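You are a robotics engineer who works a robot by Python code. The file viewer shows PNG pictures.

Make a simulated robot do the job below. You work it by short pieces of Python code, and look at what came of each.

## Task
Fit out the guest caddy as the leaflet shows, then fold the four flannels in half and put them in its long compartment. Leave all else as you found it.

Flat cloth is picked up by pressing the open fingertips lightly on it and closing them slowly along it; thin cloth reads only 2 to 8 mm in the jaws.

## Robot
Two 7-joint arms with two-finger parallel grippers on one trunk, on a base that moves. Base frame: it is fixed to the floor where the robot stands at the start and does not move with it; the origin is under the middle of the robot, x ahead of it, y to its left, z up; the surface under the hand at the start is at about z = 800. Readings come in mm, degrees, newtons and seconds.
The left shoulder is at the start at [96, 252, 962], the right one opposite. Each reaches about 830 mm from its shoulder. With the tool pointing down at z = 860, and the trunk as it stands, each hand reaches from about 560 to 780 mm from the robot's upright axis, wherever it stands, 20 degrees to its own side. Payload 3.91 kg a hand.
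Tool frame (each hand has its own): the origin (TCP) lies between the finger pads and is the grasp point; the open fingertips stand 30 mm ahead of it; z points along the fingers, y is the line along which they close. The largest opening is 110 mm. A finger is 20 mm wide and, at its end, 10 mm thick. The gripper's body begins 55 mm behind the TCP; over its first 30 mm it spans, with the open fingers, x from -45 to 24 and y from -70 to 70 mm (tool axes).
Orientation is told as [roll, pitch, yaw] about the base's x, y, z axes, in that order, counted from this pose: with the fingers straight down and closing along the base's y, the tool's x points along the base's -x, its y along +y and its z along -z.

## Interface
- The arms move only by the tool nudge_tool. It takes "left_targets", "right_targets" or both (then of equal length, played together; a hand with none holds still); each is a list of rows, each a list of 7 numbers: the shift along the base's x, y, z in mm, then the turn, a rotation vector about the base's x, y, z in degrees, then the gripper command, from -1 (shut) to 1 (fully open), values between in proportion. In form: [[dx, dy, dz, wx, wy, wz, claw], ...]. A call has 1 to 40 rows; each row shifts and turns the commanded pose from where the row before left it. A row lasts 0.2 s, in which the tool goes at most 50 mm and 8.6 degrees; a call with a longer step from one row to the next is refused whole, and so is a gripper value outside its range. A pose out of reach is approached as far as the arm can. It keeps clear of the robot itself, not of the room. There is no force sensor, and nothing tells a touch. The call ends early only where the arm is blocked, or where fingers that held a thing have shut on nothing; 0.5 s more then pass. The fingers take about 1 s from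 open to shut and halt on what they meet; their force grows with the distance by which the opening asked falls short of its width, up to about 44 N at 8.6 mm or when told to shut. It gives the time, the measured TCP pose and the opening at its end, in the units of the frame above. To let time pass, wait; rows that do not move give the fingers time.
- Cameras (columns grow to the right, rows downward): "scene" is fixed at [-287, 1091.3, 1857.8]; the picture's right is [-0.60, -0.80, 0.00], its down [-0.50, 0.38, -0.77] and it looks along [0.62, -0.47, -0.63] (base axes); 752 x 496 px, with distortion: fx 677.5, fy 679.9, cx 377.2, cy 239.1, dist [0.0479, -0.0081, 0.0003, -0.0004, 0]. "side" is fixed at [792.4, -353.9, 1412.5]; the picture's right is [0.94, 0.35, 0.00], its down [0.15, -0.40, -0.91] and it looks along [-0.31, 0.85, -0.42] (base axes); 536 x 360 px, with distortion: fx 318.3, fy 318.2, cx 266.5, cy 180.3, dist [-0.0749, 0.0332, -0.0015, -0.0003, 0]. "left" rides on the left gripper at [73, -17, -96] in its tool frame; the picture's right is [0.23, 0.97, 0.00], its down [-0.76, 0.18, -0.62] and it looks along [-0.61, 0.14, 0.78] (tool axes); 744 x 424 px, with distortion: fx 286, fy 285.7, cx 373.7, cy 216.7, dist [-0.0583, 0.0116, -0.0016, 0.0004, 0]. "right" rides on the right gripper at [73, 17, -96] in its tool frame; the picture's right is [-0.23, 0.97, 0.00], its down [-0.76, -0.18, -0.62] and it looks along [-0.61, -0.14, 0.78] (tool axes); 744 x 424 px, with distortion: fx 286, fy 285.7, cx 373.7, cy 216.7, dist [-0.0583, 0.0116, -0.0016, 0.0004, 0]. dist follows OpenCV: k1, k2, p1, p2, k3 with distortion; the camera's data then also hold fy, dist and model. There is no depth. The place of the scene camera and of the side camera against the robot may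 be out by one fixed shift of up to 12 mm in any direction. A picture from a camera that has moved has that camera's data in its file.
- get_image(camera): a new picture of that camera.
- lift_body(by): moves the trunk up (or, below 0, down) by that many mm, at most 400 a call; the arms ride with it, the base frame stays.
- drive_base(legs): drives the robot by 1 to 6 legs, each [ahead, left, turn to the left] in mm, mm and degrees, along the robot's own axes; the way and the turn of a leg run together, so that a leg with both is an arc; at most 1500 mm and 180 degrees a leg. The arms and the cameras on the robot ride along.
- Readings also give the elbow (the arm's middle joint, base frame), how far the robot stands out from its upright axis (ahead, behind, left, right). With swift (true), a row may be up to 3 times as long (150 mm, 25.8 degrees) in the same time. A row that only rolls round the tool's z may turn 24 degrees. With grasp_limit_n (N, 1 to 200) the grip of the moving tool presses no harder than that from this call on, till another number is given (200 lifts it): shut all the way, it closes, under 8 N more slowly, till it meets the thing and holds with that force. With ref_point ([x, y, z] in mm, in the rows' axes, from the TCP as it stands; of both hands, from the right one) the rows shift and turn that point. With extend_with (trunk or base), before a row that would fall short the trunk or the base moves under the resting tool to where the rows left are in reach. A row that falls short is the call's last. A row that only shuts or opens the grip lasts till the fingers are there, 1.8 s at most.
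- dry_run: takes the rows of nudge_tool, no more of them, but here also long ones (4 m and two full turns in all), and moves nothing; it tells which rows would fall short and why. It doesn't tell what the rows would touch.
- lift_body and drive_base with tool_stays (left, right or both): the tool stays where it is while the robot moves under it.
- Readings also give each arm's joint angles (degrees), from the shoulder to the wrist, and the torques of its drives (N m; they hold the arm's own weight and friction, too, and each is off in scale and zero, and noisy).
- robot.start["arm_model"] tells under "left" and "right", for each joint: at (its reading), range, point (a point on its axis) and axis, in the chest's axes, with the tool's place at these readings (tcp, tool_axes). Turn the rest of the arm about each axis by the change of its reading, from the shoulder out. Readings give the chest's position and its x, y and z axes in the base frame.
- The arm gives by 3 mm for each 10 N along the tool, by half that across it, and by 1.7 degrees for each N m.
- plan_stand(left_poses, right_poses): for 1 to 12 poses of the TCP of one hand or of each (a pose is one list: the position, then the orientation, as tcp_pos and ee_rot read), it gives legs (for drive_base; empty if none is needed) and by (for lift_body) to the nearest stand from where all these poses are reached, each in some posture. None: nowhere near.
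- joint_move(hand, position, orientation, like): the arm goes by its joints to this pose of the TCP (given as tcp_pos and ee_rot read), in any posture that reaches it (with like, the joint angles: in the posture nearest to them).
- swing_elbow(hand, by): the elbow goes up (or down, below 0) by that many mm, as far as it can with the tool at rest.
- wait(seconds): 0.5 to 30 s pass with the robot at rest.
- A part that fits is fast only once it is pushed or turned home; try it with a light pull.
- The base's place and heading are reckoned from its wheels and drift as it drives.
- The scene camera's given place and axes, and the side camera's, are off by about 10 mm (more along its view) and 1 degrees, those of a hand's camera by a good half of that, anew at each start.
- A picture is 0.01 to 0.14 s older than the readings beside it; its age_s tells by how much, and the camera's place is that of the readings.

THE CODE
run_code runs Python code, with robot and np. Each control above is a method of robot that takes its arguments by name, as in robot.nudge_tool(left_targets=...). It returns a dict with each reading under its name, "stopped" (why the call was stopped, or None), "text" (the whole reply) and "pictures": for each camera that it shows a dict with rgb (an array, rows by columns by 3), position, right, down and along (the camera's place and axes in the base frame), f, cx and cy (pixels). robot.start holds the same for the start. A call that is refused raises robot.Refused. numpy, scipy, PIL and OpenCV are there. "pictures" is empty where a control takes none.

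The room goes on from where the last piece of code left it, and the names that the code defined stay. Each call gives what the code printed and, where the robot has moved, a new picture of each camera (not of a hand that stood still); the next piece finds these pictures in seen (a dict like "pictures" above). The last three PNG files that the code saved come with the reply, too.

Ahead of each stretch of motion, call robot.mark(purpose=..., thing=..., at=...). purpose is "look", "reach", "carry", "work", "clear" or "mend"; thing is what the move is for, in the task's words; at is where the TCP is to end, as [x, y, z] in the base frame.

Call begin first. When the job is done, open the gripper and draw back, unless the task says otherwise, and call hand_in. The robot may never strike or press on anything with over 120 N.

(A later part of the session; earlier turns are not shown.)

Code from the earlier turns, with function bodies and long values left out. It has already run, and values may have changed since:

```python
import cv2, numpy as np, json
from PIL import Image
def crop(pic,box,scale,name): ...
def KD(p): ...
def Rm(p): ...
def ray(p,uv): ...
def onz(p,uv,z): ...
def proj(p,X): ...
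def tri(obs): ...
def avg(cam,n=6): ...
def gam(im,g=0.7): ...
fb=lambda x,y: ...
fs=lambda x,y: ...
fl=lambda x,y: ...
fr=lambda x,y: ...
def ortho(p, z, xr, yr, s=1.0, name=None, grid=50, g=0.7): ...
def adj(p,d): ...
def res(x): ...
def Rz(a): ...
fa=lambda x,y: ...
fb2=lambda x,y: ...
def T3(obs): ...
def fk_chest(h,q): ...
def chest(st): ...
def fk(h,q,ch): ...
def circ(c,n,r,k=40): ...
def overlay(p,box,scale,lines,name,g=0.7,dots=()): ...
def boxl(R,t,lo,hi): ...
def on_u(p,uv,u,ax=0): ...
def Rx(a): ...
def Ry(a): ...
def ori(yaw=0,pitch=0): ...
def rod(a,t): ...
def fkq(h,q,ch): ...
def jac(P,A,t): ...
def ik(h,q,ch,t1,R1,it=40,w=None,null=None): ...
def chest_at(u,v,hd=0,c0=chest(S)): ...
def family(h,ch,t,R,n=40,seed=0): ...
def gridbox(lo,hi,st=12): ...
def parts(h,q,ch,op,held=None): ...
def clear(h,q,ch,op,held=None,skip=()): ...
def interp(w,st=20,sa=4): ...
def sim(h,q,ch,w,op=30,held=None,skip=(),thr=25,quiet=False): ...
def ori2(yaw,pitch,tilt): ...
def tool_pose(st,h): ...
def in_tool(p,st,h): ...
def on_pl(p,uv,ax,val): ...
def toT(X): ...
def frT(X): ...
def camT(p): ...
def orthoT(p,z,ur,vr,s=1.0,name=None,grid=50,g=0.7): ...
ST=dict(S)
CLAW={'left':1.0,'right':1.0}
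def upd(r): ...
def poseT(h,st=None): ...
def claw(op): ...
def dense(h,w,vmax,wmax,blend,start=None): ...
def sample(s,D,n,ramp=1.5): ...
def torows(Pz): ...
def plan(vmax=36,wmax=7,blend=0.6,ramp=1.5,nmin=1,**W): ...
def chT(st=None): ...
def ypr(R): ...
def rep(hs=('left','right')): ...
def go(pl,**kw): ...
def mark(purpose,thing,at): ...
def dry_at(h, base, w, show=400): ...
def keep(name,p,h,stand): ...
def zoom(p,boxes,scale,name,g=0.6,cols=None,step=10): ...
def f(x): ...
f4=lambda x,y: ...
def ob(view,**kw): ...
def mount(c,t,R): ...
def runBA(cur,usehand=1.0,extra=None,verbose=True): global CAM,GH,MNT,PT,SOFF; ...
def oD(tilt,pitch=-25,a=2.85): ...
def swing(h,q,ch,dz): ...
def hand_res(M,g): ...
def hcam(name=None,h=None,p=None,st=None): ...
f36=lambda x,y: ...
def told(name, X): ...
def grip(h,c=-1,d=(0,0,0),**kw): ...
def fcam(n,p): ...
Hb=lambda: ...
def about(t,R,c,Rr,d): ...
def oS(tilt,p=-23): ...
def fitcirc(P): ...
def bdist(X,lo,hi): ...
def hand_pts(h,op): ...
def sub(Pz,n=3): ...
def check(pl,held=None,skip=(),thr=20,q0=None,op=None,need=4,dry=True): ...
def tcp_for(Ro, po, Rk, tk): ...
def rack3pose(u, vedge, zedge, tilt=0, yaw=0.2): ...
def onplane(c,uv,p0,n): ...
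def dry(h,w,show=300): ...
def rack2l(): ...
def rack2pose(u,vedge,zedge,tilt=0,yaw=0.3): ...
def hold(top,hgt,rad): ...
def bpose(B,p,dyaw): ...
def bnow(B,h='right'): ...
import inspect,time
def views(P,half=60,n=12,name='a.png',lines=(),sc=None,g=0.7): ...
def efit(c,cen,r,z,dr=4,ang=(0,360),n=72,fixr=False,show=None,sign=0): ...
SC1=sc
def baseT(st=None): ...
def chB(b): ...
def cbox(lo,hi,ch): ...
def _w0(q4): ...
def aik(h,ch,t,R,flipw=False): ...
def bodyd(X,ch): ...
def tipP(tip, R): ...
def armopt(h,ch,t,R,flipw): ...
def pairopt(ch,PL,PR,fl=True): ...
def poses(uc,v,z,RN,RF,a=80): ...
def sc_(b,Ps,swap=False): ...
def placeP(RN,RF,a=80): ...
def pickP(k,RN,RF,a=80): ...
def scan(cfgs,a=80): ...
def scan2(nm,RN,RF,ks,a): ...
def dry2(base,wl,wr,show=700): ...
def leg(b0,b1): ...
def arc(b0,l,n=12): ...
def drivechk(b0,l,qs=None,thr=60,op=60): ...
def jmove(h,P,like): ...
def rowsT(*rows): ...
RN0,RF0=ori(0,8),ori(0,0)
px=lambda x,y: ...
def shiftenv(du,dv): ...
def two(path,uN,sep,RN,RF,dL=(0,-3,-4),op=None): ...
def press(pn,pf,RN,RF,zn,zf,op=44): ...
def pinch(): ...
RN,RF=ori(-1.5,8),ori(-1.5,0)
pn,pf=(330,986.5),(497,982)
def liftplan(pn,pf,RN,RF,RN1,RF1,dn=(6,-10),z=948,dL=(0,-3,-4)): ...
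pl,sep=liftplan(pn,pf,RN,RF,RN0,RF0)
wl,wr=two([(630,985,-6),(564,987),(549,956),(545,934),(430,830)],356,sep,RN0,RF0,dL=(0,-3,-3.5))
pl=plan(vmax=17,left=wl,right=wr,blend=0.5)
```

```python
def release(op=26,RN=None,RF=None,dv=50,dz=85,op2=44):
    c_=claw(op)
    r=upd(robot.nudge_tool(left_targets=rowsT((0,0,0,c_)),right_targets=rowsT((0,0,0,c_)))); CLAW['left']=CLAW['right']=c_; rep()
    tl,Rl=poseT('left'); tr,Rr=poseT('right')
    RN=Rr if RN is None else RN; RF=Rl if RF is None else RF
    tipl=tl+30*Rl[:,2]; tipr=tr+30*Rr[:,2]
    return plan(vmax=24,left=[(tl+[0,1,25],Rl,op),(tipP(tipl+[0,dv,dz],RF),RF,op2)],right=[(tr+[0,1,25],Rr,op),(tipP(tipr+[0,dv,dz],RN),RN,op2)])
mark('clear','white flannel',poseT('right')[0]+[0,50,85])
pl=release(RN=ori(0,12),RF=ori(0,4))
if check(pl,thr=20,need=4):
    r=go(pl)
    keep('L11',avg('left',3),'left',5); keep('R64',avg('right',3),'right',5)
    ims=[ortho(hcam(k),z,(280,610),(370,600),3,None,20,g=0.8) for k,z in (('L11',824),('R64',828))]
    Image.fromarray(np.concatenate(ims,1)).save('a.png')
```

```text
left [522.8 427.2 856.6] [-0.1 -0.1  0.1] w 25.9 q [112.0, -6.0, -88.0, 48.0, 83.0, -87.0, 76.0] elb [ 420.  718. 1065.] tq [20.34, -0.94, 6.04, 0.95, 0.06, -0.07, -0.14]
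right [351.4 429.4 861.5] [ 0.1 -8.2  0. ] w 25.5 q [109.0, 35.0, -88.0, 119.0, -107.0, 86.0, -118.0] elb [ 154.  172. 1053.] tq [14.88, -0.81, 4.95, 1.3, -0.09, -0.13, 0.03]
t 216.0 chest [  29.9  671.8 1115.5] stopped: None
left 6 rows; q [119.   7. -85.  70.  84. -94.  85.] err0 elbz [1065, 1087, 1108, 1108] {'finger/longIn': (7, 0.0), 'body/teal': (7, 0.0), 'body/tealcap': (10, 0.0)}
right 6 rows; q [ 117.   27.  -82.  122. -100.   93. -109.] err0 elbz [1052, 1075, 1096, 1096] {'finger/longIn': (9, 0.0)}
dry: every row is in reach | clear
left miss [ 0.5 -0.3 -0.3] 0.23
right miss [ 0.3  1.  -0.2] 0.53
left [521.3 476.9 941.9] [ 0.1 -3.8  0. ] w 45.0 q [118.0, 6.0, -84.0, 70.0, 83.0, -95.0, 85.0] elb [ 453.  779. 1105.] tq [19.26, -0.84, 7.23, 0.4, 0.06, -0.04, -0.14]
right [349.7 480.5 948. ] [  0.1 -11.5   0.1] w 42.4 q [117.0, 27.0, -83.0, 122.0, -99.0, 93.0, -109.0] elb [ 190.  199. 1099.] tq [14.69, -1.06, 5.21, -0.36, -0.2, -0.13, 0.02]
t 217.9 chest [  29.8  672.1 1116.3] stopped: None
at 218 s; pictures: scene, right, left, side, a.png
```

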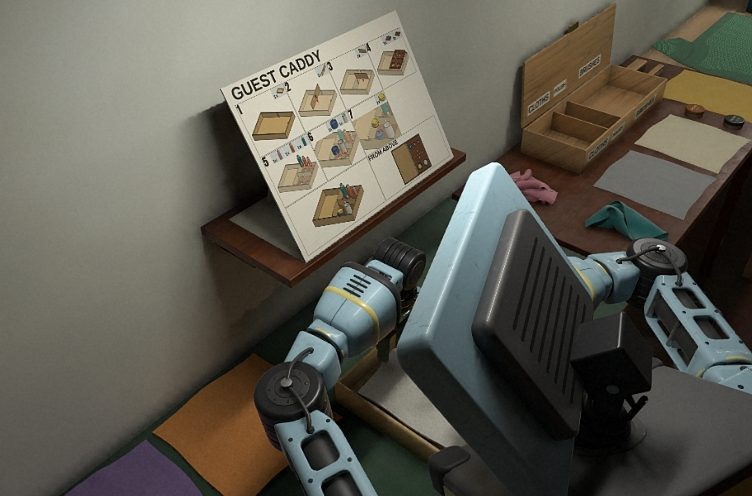

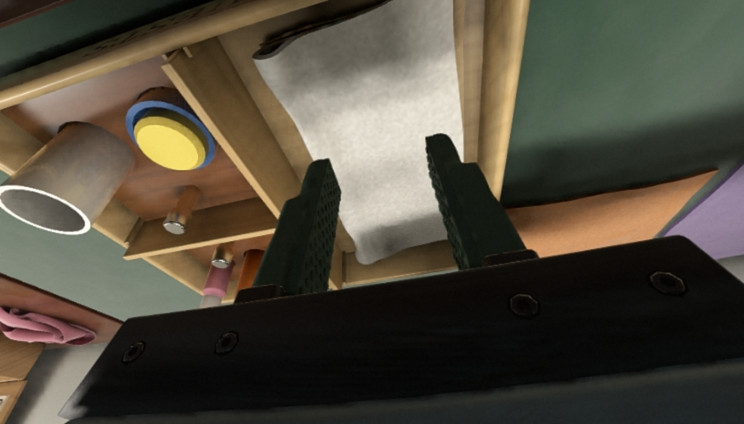

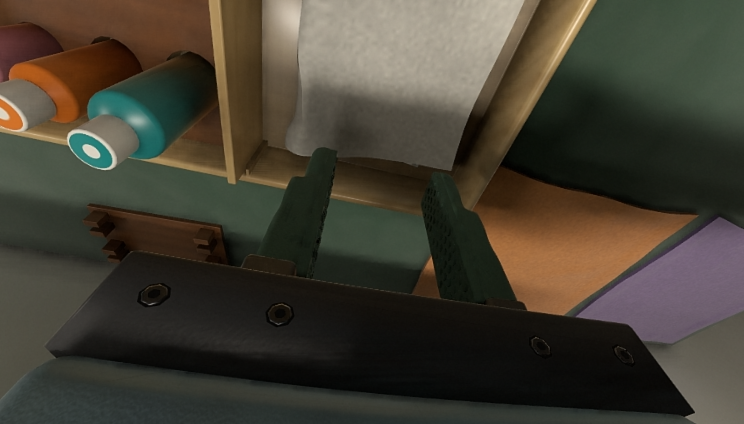

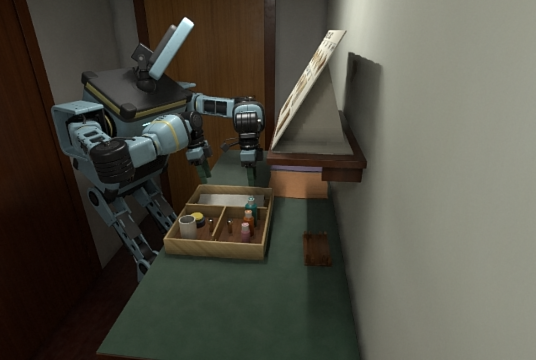

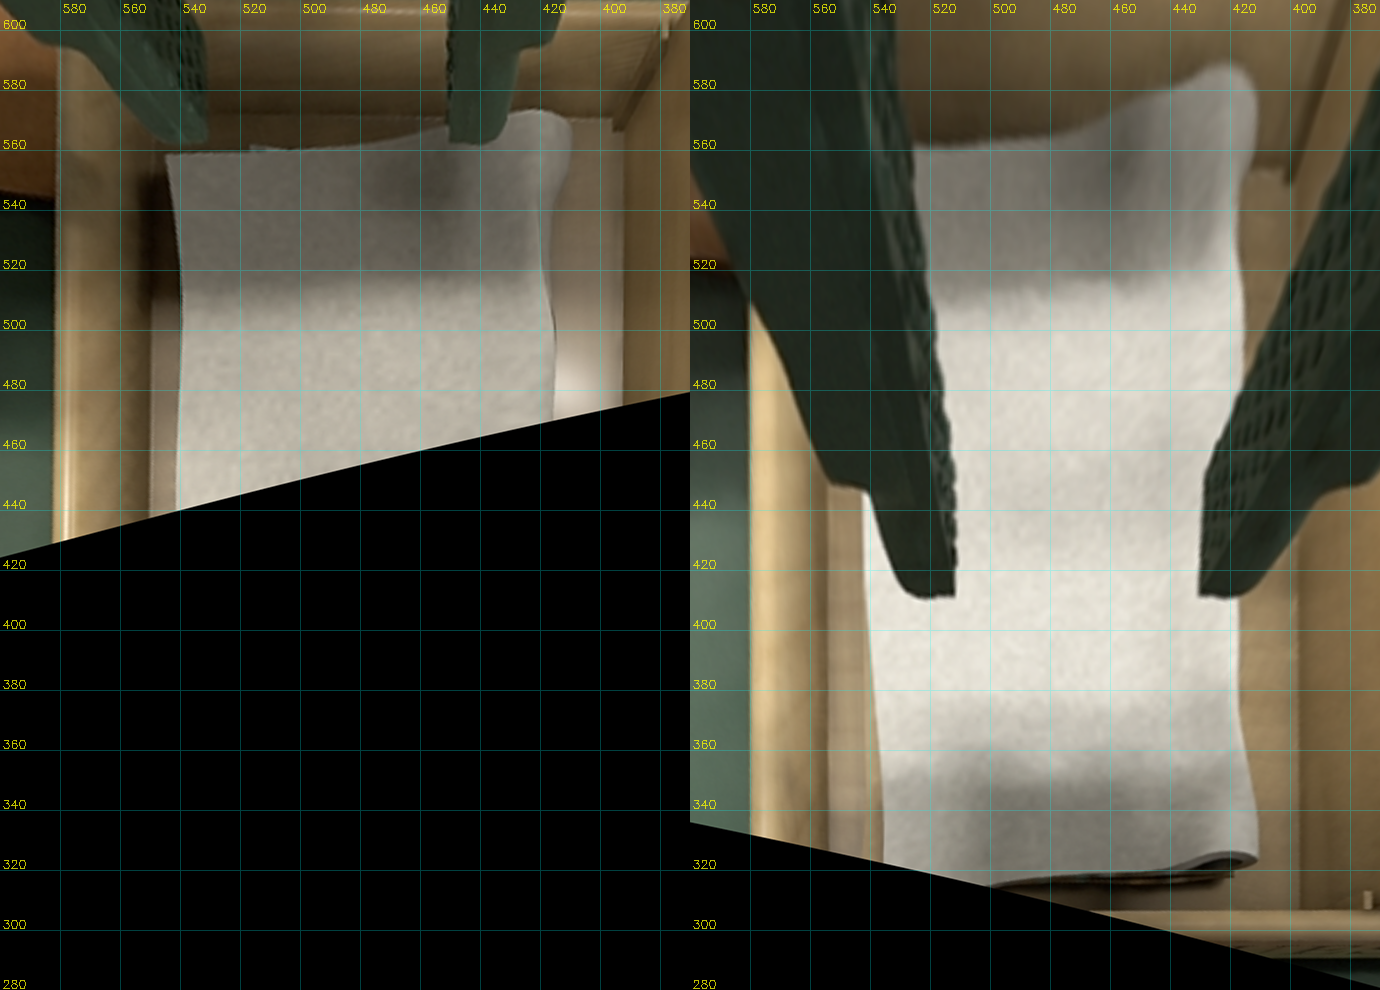

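```python
sd=avg('side',8); b=baseT(); Rb=Rz(b[2]); ob_=np.array([b[0],b[1],0])
L=[(np.array([[-130,y,820],[230,y,520],[0,y,100]])@Rb.T+ob_,(0,255,0)) for y in(-100,100)]+[np.array([[266,0,z],[266,1100,z]]) for z in(803,700)]
L=[(np.concatenate([np.linspace(a,c_,8) for a,c_ in zip(l_[0][:-1],l_[0][1:])]),l_[1]) if isinstance(l_,tuple) else np.linspace(*l_,12) for l_ in L]
overlay(fcam('sd',sd),(40,120,240,360),5,L,'a.png',g=0.45)
scn=fcam('sc',SC1)
sc2=avg('scene',6)
c=hcam('R63'); overlay(c,(0,0,400,200),4,[np.linspace((266,200,z),(266,700,z),12) for z in(803,760,700)],'b.png',g=0.35)
RN,RF=ori(0,16),ori(0,7)
t1=time.time()
def PP(uc,v,z): return poses(uc,v,z,RN,RF,84.5)
pk=[PP(681,713,804),PP(670,713,900),PP(640,713,950)]
pl2=[PP(441,600,985),PP(441,415,975),PP(441,531,838),PP(441,415,945)]
pl1=[PP(441,600,985),PP(441,430,838)]
grid=[(u,v,h) for u in range(0,111,15) for v in range(640,881,30) for h in (-42,-36,-30,-24,-18,-12)]
s=np.array([sc_(b,pk) for b in grid]); s2=np.array([sc_(b,pl2) for b in grid]); s1=np.array([sc_(b,pl1) for b in grid])
for m in (np.minimum(s,s2),np.minimum(s,s1)): print([(grid[i],int(m[i])) for i in np.argsort(-m)[:8]])
print(time.time()-t1)
```

```text
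[((90, 820, -36), 20), ((105, 850, -42), 16), ((75, 820, -36), 15), ((75, 790, -30), 10), ((90, 850, -42), 9), ((105, 820, -36), 8), ((105, 820, -42), 4), ((105, 850, -36), 4)]
[((105, 880, -42), 20), ((105, 850, -36), 20), ((90, 880, -42), 20), ((90, 850, -36), 20), ((90, 820, -36), 20), ((105, 850, -42), 16), ((75, 820, -36), 15), ((90, 820, -30), 12)]
4.447666645050049
at 218 s; pictures: a.png, b.png
```

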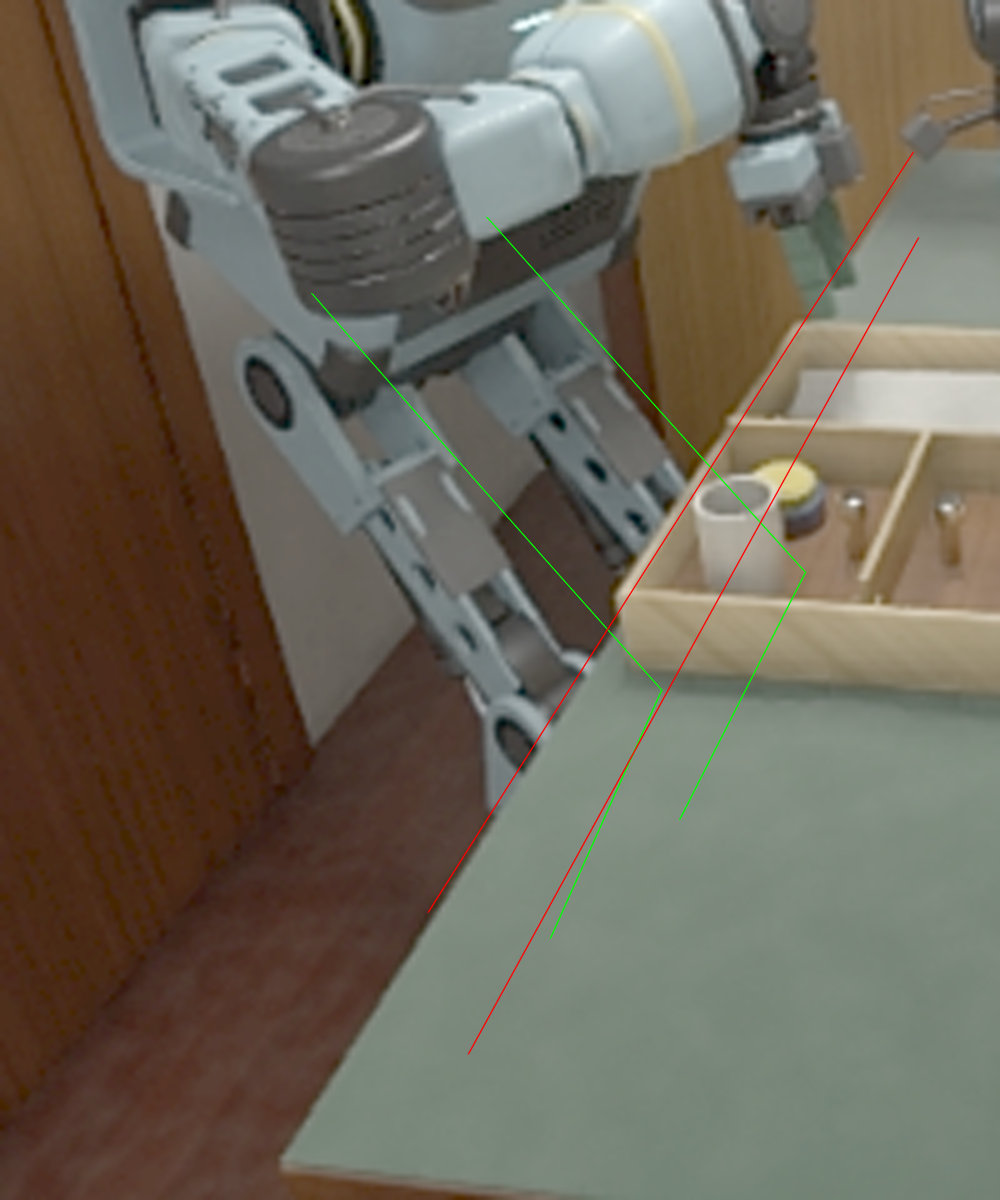

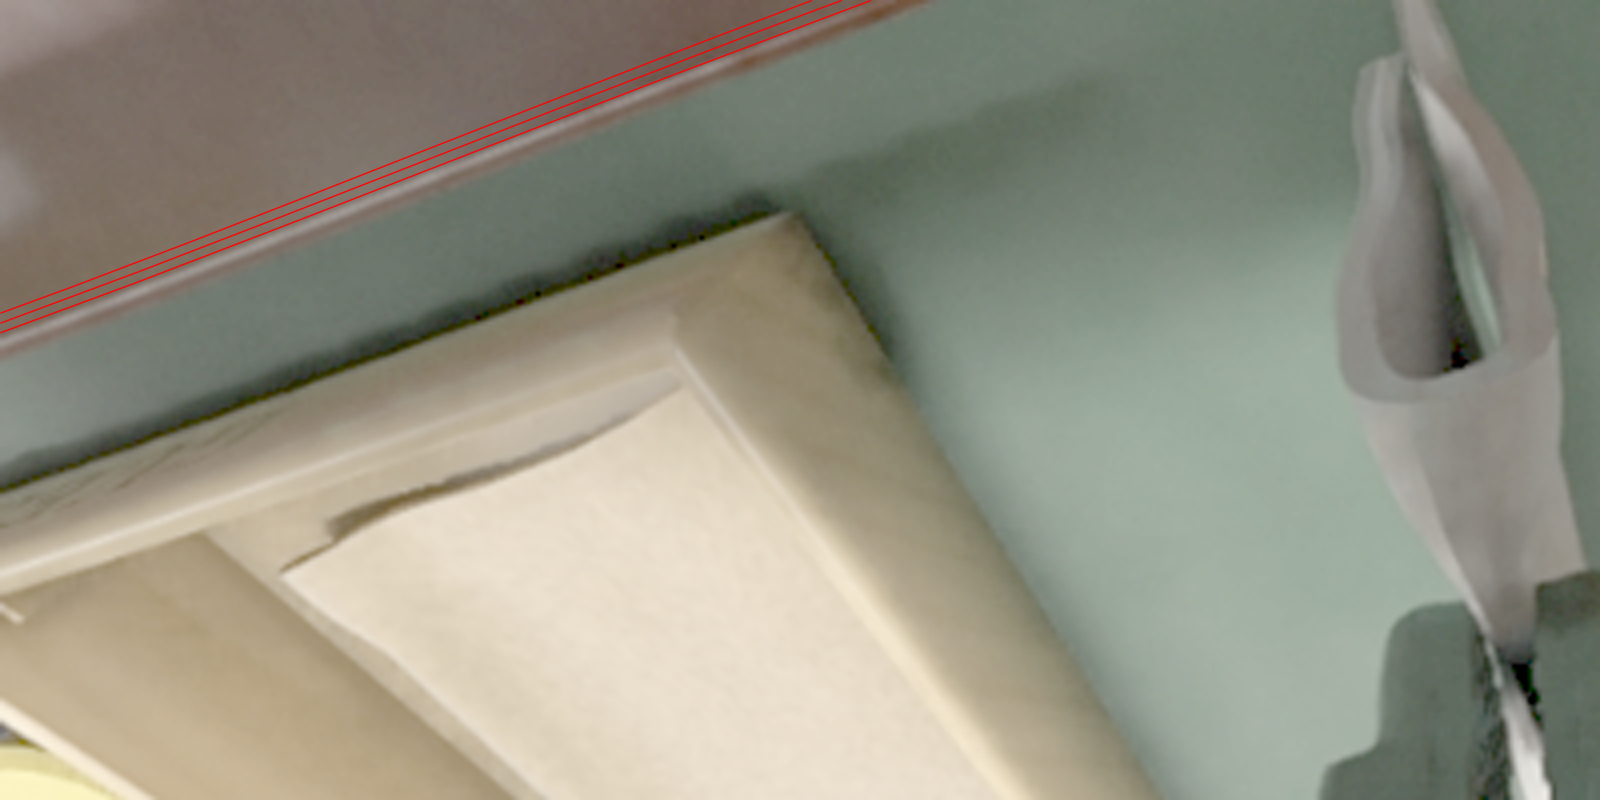

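```python
BO=(88,820,-36); b0=baseT()
def at_old(P,bn,bo):
    Rr=Rz(bo[2]-bn[2]); return (Rr@(P[0]-[bn[0],bn[1],0])+[bo[0],bo[1],0],Rr@P[1])
PLo,PRo=PP(676,716,874)
PL1,PR1=at_old(PLo,BO,b0),at_old(PRo,BO,b0); print(PL1[0],PR1[0])
wl=[(tipP((532,690,905),ori(8,6)),ori(8,6),44),PL1+(44,)]; wr=[(tipP((365,668,908),ori(8,15)),ori(8,15),44),PR1+(44,)]
pl=plan(vmax=38,left=wl,right=wr)
ok=check(pl,thr=35,need=8)
def qend(pl):
    out={}
    for h,Pz in pl.items():
        q=np.array(ST[h+'_joint angles'],float)
        for t,R,c in sub(Pz): q,e=ik(h,q,chT(),t,R)
        out[h]=q
    return out
qs=qend(pl); l=leg(b0,BO); drivechk(b0,l,qs,thr=50,op=44)
seq=[PP(681,713,804),PP(672,713,890),PP(630,713,950),PP(470,680,985),PP(441,560,987),PP(441,415,975),PP(441,415,945),PP(441,531,838),PP(441,560,930)]
for i,h in enumerate(('left','right')): sim(h,qs[h],chB(BO),[s_[i] for s_ in seq],op=30,thr=30)
pre=[at_old(w_[:2],b0,BO) for w_ in (wl[0],wr[0])]
print(dry2(BO,[pre[0],PLo]+[s_[0] for s_ in seq],[pre[1],PRo]+[s_[1] for s_ in seq]))
```

```text
[656.99507367 750.87989303 904.99507798] [488.48709235 709.08817115 905.59422444]
left 11 rows; q [114.  45. -84.  84.  79. -90.  75.] err0 elbz [1104, 1099, 1095, 1088, 1086] {}
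right 11 rows; q [ 115.  -16.  -89.   72. -107.   81. -127.] err0 elbz [1099, 1099, 1099, 1089, 1085] {}
dry: every row is in reach | clear
leg [ 29.4 164.4 -13.9] {'left/finger/wall': 45, 'left/body/wall': 21, 'left/neck/wall': 39, 'left/drum/wall': 37, 'left/drum/shelf': 49, 'left/fore/wall': 37}
0 [762. 713. 835.] q [108.  43. -86.  82.  76. -83.  75.] elb [ 628.  999. 1057.] err0 {'finger/table': 0, 'body/wall': 22}
1 [753. 713. 921.] q [115.  45. -84.  86.  80. -92.  77.] elb [ 631. 1005. 1093.] err0 {'finger/table': 17, 'body/wall': 25}
2 [711. 713. 981.] q [120.  46. -81.  94.  85. -99.  84.] elb [ 631. 1012. 1117.] err0 {}
3 [ 551.  680. 1016.] q [ 124.   37.  -78.  115.   94. -105.  114.] elb [ 630.  963. 1137.] err0 {'body/shelf': 9, 'neck/shelf': 24}
4 [ 522.  560. 1018.] q [ 125.   16.  -81.   94.   90. -103.  114.] elb [ 599.  845. 1147.] err0 {'body/shelf': 28, 'fore/shelf': 16, 'fore/leaf1': 20}
5 [ 522.  415. 1006.] q [126. -11. -84.  48.  85. -99.  95.] elb [ 499.  720. 1150.] err0 {'fore/shelf': 14, 'fore/leaf1': 13}
6 [522. 415. 976.] q [124. -11. -86.  50.  84. -96.  96.] elb [ 504.  722. 1134.] err0 {}
7 [522. 531. 869.] q [114.  13. -91.  89.  78. -90. 113.] elb [ 590.  825. 1074.] err0 {'finger/cadL': 4, 'fore/shelf': 12, 'fore/leaf1': 23}
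8 [522. 560. 961.] q [121.  17. -85.  97.  86. -98. 115.] elb [ 603.  849. 1121.] err0 {'finger/cadL': 0, 'fore/shelf': 2, 'fore/leaf1': 19}
0 [588. 713. 836.] q [ 109.  -16.  -94.   70. -112.   75. -127.] elb [ 321.  494. 1048.] err0 {'finger/table': 0}
1 [579. 713. 922.] q [ 117.  -14.  -88.   76. -106.   83. -125.] elb [ 323.  482. 1094.] err0 {'finger/table': 17}
2 [537. 713. 982.] q [ 122.  -10.  -82.   87. -102.   90. -119.] elb [ 315.  459. 1125.] err0 {}
3 [ 377.  680. 1017.] q [124.   5. -75. 125. -94.  98. -97.] elb [ 272.  382. 1142.] err0 {}
4 [ 348.  560. 1019.] q [ 120.   28.  -71.  133.  -91.   98. -112.] elb [ 173.  288. 1123.] err0 {}
5 [ 348.  415. 1007.] q [ 114.   50.  -68.  126.  -92.   94. -141.] elb [  55.  245. 1099.] err0 {}
6 [348. 415. 977.] q [ 111.   51.  -70.  127.  -96.   91. -141.] elb [  49.  245. 1084.] err0 {}
7 [348. 531. 870.] q [ 101.   36.  -83.  135. -118.   90. -120.] elb [ 124.  277. 1018.] err0 {'finger/cadL': 4}
8 [348. 560. 962.] q [ 111.   29.  -74.  136. -102.   98. -112.] elb [ 170.  289. 1069.] err0 {'finger/cadL': 0}
every row is in reach
at 218 s; pictures: scene, side
```

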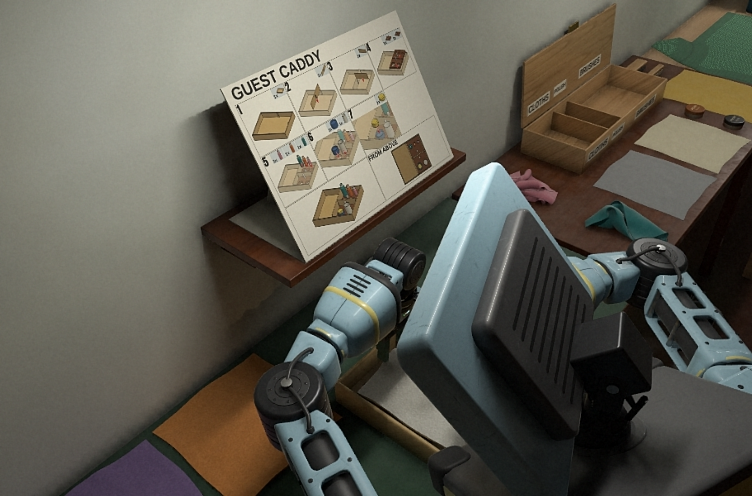

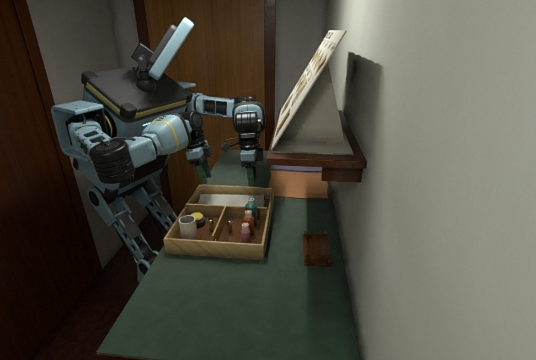

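```python
grid=[(u,v,-22) for u in range(60,141,15) for v in range(660,841,25)]
s=np.array([sc_(b,pk[:2]) for b in grid]); print([(grid[i],int(s[i])) for i in np.argsort(-s)[:14]])
for BO in [(105,720,b0[2]),(120,720,b0[2])]:
    PLo,PRo=PP(672,716,874)
    PL1,PR1=at_old(PLo,BO,b0),at_old(PRo,BO,b0); print(BO,PL1[0],PR1[0])
    wl=[(tipP((540,660,905),RF),RF,44),PL1+(44,)]; wr=[(tipP((371,660,908),RN),RN,44),PR1+(44,)]
    pl=plan(vmax=38,left=wl,right=wr)
    ok=check(pl,thr=35,need=8)
    qs=qend(pl); l=leg(b0,BO); drivechk(b0,l,qs,thr=50,op=44)
    seq=[PP(681,713,804),PP(672,716,890),PP(620,722,948)]
    qq={h:sim(h,qs[h],chB(BO),[s_[i] for s_ in seq],op=30,thr=40) for i,h in enumerate(('left','right'))}
    drivechk(BO,leg(BO,b0),qq,thr=50,op=6)
    pre=[at_old(w_[:2],b0,BO) for w_ in (wl[0],wr[0])]
    print(dry2(BO,[pre[0],PLo]+[s_[0] for s_ in seq],[pre[1],PRo]+[s_[1] for s_ in seq]))
```

```text
[((75, 710, -22), 20), ((75, 735, -22), 20), ((105, 785, -22), 20), ((105, 760, -22), 20), ((90, 760, -22), 20), ((90, 785, -22), 20), ((90, 710, -22), 20), ((105, 810, -22), 20), ((105, 735, -22), 20), ((105, 710, -22), 20), ((90, 735, -22), 20), ((120, 810, -22), 20), ((120, 760, -22), 20), ((120, 785, -22), 20)]
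(105, 720, np.float64(-22.071099906274746)) [630.62766942 686.81926054 904.99507798] [457.01462905 686.81926054 905.59422444]
left 10 rows; q [114.  38. -85.  85.  79. -89.  69.] err0 elbz [1104, 1099, 1096, 1086, 1085] {'drum/shelf': (15, 7.7), 'fore/shelf': (34, 3.0)}
right 10 rows; q [ 116.  -12.  -89.   83. -109.   86. -107.] err0 elbz [1099, 1099, 1099, 1087, 1085] {}
dry: every row is in reach | clear
leg [102.3  73.    0. ] {'left/body/wall': 25, 'left/neck/wall': 44, 'left/drum/wall': 40, 'left/drum/shelf': 26, 'right/fore/shelf': 40}
0 [762. 713. 835.] q [108.  36. -87.  82.  75. -82.  68.] elb [ 595.  984. 1054.] err0 {'finger/table': 0, 'body/wall': 23, 'drum/wall': 37}
1 [753. 716. 921.] q [116.  38. -84.  86.  80. -91.  70.] elb [ 597.  994. 1093.] err0 {'finger/table': 17, 'body/wall': 25, 'drum/wall': 39, 'drum/shelf': 39}
2 [701. 722. 979.] q [120.  42. -81.  99.  85. -98.  78.] elb [ 592. 1014. 1117.] err0 {'body/brL': 39}
0 [588. 713. 836.] q [ 109.  -12.  -95.   80. -114.   80. -107.] elb [ 409.  434. 1049.] err0 {'finger/table': 0}
1 [579. 716. 922.] q [ 117.  -11.  -88.   85. -108.   88. -106.] elb [ 413.  429. 1094.] err0 {'finger/table': 17, 'fore/shelf': 38}
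2 [527. 722. 980.] q [ 122.  -10.  -83.   95. -103.   95.  -98.] elb [ 412.  422. 1124.] err0 {}
leg [-102.3  -73.     0. ] {'left/body/shelf': 35, 'left/body/brL': 45, 'left/neck/shelf': 33, 'left/drum/shelf': 40}
every row is in reach
(120, 720, np.float64(-22.071099906274746)) [615.62766942 686.81926054 904.99507798] [442.01462905 686.81926054 905.59422444]
left 9 rows; q [114.  39. -85.  89.  79. -90.  72.] err0 elbz [1104, 1099, 1094, 1084, 1084] {'drum/shelf': (19, 7.0), 'fore/shelf': (34, 2.7)}
right 9 rows; q [ 115.  -11.  -90.   86. -109.   87. -104.] err0 elbz [1099, 1099, 1098, 1085, 1085] {}
dry: every row is in reach | clear
leg [116.2  78.6   0. ] {'left/body/wall': 25, 'left/neck/wall': 44, 'left/drum/wall': 41, 'left/drum/shelf': 30, 'left/fore/wall': 46, 'right/fore/shelf': 36}
0 [762. 713. 835.] q [108.  37. -88.  86.  75. -83.  71.] elb [ 608.  991. 1054.] err0 {'finger/table': 0, 'body/wall': 23, 'drum/wall': 38}
1 [753. 716. 921.] q [116.  39. -84.  90.  80. -91.  73.] elb [ 610. 1000. 1092.] err0 {'finger/table': 17, 'body/wall': 25}
2 [701. 722. 979.] q [120.  42. -81. 102.  86. -98.  81.] elb [ 606. 1018. 1117.] err0 {'body/brL': 39}
0 [588. 713. 836.] q [ 109.  -11.  -96.   84. -115.   81. -104.] elb [ 423.  428. 1049.] err0 {'finger/table': 0}
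1 [579. 716. 922.] q [ 117.  -10.  -88.   89. -108.   88. -103.] elb [ 428.  424. 1094.] err0 {'finger/table': 17, 'fore/shelf': 35}
2 [527. 722. 980.] q [ 122.  -10.  -82.   99. -103.   96.  -95.] elb [ 427.  420. 1124.] err0 {}
leg [-116.2  -78.6    0. ] {'left/body/shelf': 36, 'left/body/brL': 45, 'left/neck/shelf': 35, 'left/drum/shelf': 41}
every row is in reach
at 218 s; pictures: scene, side
```

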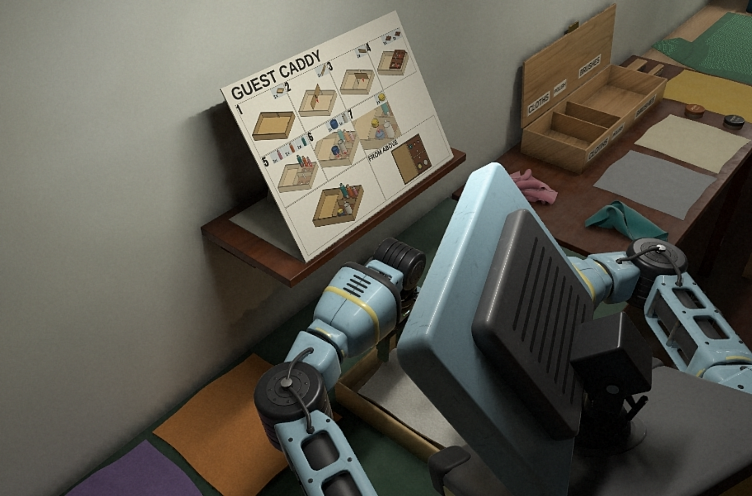

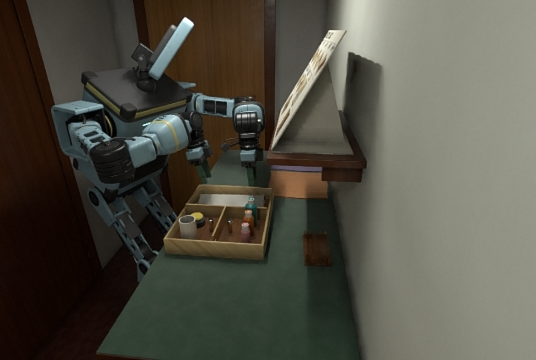

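```python
BO=(100,695,b0[2]); PLo,PRo=PP(660,716,874)
PL1,PR1=at_old(PLo,BO,b0),at_old(PRo,BO,b0); print(BO,PL1[0],PR1[0])
wl=[(tipP((535,680,905),RF),RF,44),PL1+(44,)]; wr=[(tipP((366,680,908),RN),RN,44),PR1+(44,)]
pl=plan(vmax=38,left=wl,right=wr)
ok=check(pl,thr=40,need=15)
qs=qend(pl); l=leg(b0,BO); drivechk(b0,l,qs,thr=50,op=44)
if ok:
    mark('reach','orange flannel',tipP((597,713,804),RN)); r=go(pl)
    r=upd(robot.drive_base(legs=[l])); print(baseT(),r['stopped']); rep()
    keep('L12',avg('left',4),'left',6); keep('R65',avg('right',4),'right',6)
    ims=[ortho(hcam(k),z,(520,890),(530,910),2.2,None,20,g=0.6) for k,z in (('L12',800),('R65',806))]
    Image.fromarray(np.concatenate(ims,1)).save('a.png')
```

```text
(100, 695, np.float64(-22.071099906274746)) [623.62766942 711.81926054 904.99507798] [450.01462905 711.81926054 905.59422444]
left 10 rows; q [114.  43. -84.  90.  80. -89.  69.] err0 elbz [1104, 1099, 1096, 1086, 1085] {'drum/shelf': (38, 7.7), 'fore/shelf': (35, 2.7)}
right 10 rows; q [ 116.  -16.  -90.   80. -109.   86. -106.] err0 elbz [1099, 1099, 1101, 1088, 1086] {}
dry: every row is in reach | clear
leg [107.1  47.9   0. ] {'left/body/wall': 38, 'left/drum/shelf': 45, 'right/fore/shelf': 49}
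left miss [ 0.3 -0.3  0.5] 0.29
right miss [-0.1 -0.2  0. ] 0.17
left [623.9 711.6 905.5] [-0.1 -6.8 -0.2] w 45.0 q [114.0, 43.0, -84.0, 90.0, 80.0, -89.0, 69.0] elb [ 463.  988. 1086.] tq [17.7, -0.03, 8.01, 0.54, -0.08, 0.05, -0.05]
right [449.9 711.6 905.6] [ -0.  -16.   -0.2] w 42.4 q [116.0, -16.0, -90.0, 80.0, -109.0, 86.0, -105.0] elb [ 284.  424. 1088.] tq [14.91, -1.04, 5.2, 0.63, -0.39, -0.2, 0.04]
t 220.2 chest [  29.6  671.8 1116.7] stopped: None
[ 96.99370547 696.76787462 -22.17109991] None
left [738.3 715.5 904.1] [-0.  -7.2 -0.2] w 45.0 q [114.0, 43.0, -85.0, 90.0, 79.0, -89.0, 69.0] elb [ 577.  992. 1085.] tq [17.62, 0.6, 8.16, 0.32, 0.03, 0.01, -0.13]
right [564.8 715.7 905.2] [ -0.4 -16.3  -0.1] w 42.4 q [116.0, -16.0, -90.0, 81.0, -109.0, 86.0, -105.0] elb [ 399.  429. 1088.] tq [14.74, -1.46, 5.2, 0.26, -0.2, -0.15, 0.0]
t 221.8 chest [ 145.4  676.2 1116.9] stopped: None
at 222 s; pictures: scene, right, left, side, a.png
```

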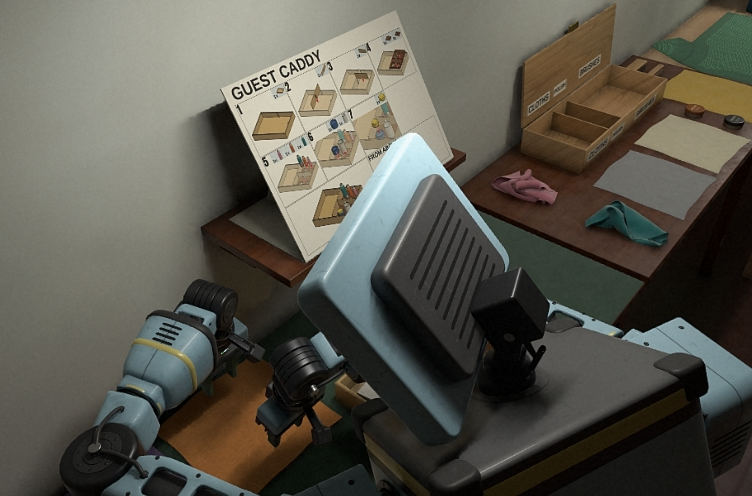

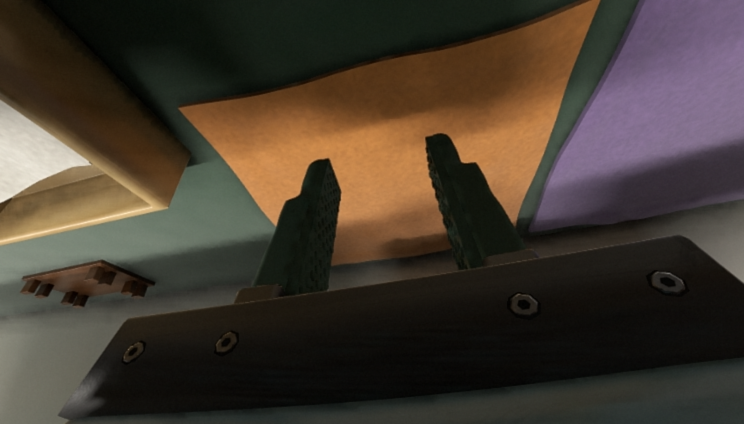

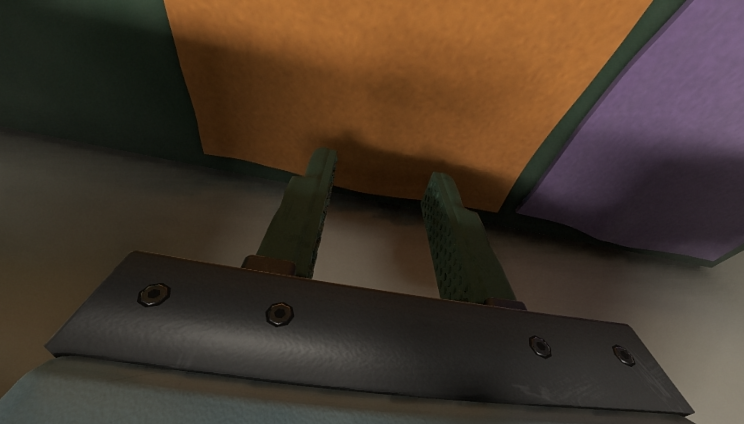

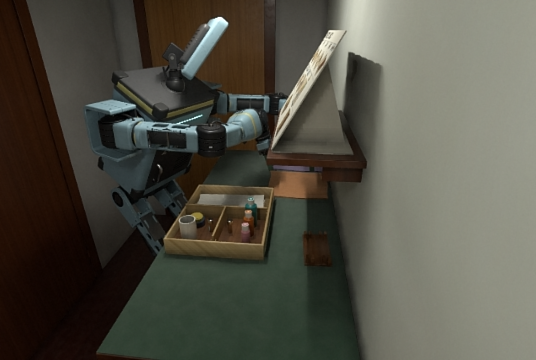

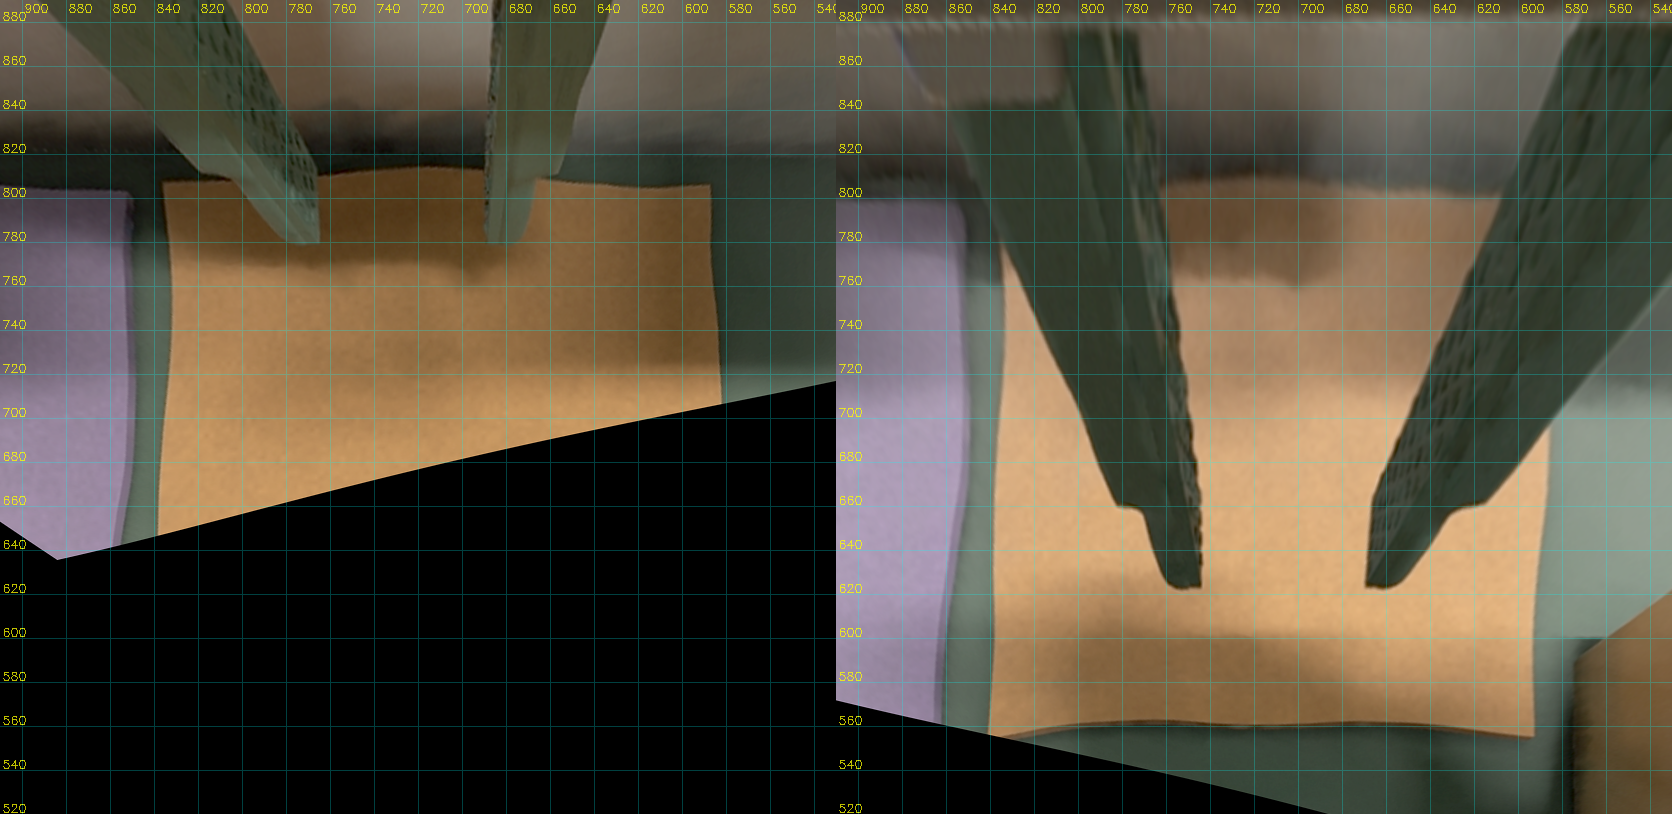

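```python
def pinch():
    rows=[[0,0,0,0,0,0,claw(o)] for o in (33,22,13)]+[[0,0,0,0,0,0,-1.]]
    r=upd(robot.nudge_tool(left_targets=rows,right_targets=rows)); CLAW['left']=CLAW['right']=-1.; rep(); return r
RN0,RF0=ori(0,16),ori(0,7)
RN,RF=ori(-2,16),ori(-2,7); pn,pf=(599,716),(768,710)
pl=press(pn,pf,RN,RF,802.0,799.2)
if check(pl,skip=(('finger','table'),),thr=40,need=12):
    r=go(pl); ms=[poseT(h)[0][2]-pl[h][-1][0][2] for h in ('left','right')]; print(ms)
    if min(ms)>1.3 and max(ms)<6:
        mark('work','orange flannel',poseT('right')[0]); pinch()
```

```text
left 8 rows; q [108.  39. -87.  80.  76. -81.  63.] err0 elbz [1085, 1072, 1057, 1053] {'body/wall': (20, 7.3), 'neck/wall': (39, 7.3), 'drum/wall': (34, 8.0)}
right 8 rows; q [ 109.  -19.  -96.   71. -113.   79. -108.] err0 elbz [1088, 1072, 1054, 1050] {}
dry: right hand would fall short: row 3 (row 3: the arm would meet the robot's body; short by 15.0 mm and 1.0 degrees; no clear posture reaches the last pose from here; it does with the base 71.0 mm ahead and 71.0 to the left; it does with the tool turned by [8.0, 13.0, 3.0] degrees about the base axes; with extend_with the robot looks for a place from which the rows are in reach) | clear
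at 222 s; pictures: scene, side
```

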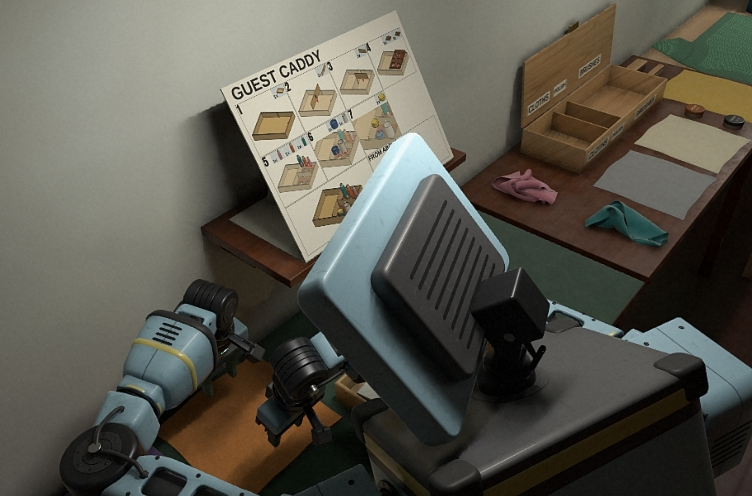

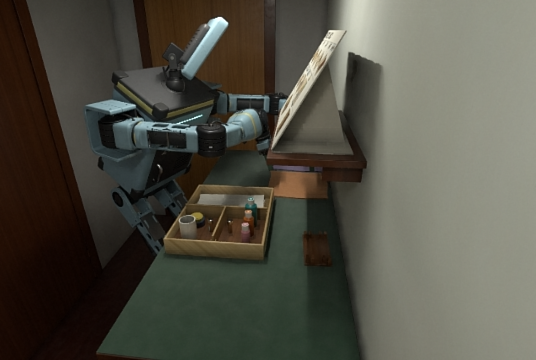

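```python
b0=baseT()
for db,pit,un in (((0,0),22,599),((0,0),26,596),((0,0),30,596),((22,20),16,599),((22,30),16,599),((15,35),16,599)):
    b=(b0[0]+db[0],b0[1]+db[1],b0[2]); R_=ori(-2,pit)
    wl=[(tipP((*pf,z),RF),RF) for z in (840,799,882)]+[(tipP((720,716,944),RF0),RF0)]; wr=[(tipP((un,716,z),R_),R_) for z in (840,802,886)]+[(tipP((un-48,719,948),ori(0,pit)),ori(0,pit))]
    print(db,pit,dry2(b,wl,wr,160))
    q=sim('right',np.array(ST['right_joint angles'],float),chB(b),wr[:2],quiet=True); print(q.round())
```

```text
(0, 0) 22 every row is in reach
[ 110.  -16.  -98.   78. -120.   78. -101.]
(0, 0) 26 every row is in reach
[ 110.  -15. -100.   82. -124.   78.  -96.]
(0, 0) 30 every row is in reach
[ 111.  -15. -102.   85. -128.   77.  -92.]
(22, 20) 16 every row is in reach
[ 109.  -12.  -96.   82. -115.   81. -103.]
(22, 30) 16 every row is in reach
[ 110.  -11.  -96.   84. -115.   81. -103.]
(15, 35) 16 every row is in reach
[ 110.  -10.  -96.   82. -114.   80. -104.]
at 222 s; pictures: scene, side
```

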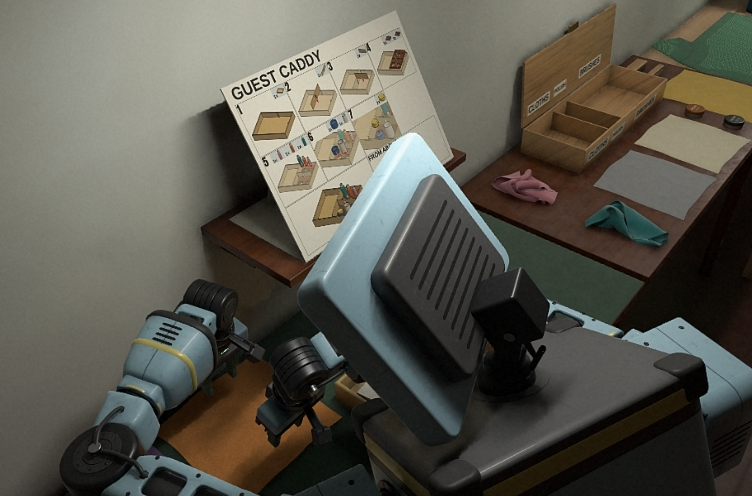

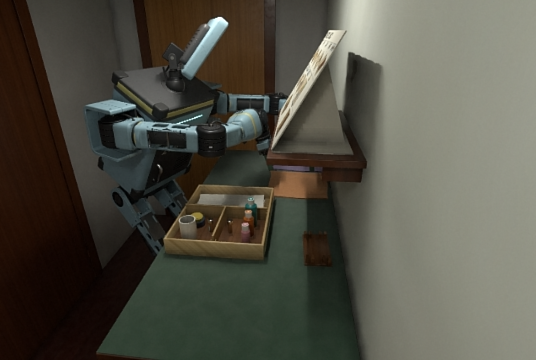

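```python
RN0=ori(0,22); RN=ori(-2,22); pn=(602,716)
pl=press(pn,pf,RN,RF,802.0,799.2)
if check(pl,skip=(('finger','table'),),thr=40,need=12):
    r=go(pl); ms=[poseT(h)[0][2]-pl[h][-1][0][2] for h in ('left','right')]; print(ms)
    if min(ms)>1.3 and max(ms)<6 and not r['stopped']:
        mark('work','orange flannel',poseT('right')[0]); pinch()
```

```text
left 8 rows; q [108.  39. -87.  80.  76. -81.  63.] err0 elbz [1085, 1072, 1057, 1053] {'body/wall': (20, 7.3), 'neck/wall': (39, 7.3), 'drum/wall': (34, 8.0)}
right 8 rows; q [ 110.  -17.  -98.   75. -119.   77. -103.] err0 elbz [1088, 1074, 1056, 1051] {}
dry: every row is in reach | clear
left miss [-0.8 -0.8  1.5] 0.29
right miss [-0.4 -0.1  2.2] 0.24
left [763.6 709.3 831.7] [ 0.  -7.1 -2.3] w 43.9 q [107.0, 39.0, -86.0, 80.0, 75.0, -82.0, 62.0] elb [ 579.  971. 1052.] tq [18.03, 1.03, 7.41, 1.35, 0.11, -0.08, -0.13]
right [590.3 716.3 835.8] [ -0.  -22.2  -1.9] w 42.4 q [107.0, -17.0, -95.0, 76.0, -122.0, 80.0, -104.0] elb [ 393.  439. 1041.] tq [13.22, -4.33, 3.83, 1.38, 0.07, -0.21, 0.05]
t 223.9 chest [ 144.3  676.1 1117.1] stopped: None
[np.float64(1.504922016708747), np.float64(2.2384184288371216)]
left [763.2 710.3 832. ] [ 0.  -7.2 -2.3] w 4.4 q [107.0, 39.0, -86.0, 80.0, 75.0, -82.0, 62.0] elb [ 578.  972. 1052.] tq [16.97, 0.69, 7.18, 1.48, 0.25, -0.06, -0.11]
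right [590.2 716.2 835.8] [ -0.2 -22.3  -2.2] w 4.9 q [108.0, -17.0, -95.0, 76.0, -122.0, 80.0, -104.0] elb [ 393.  439. 1041.] tq [13.23, -4.14, 3.88, 1.13, 0.06, -0.24, 0.02]
t 230.6 chest [ 144.4  676.2 1117.1] stopped: None
at 231 s; pictures: scene, right, left, side
```

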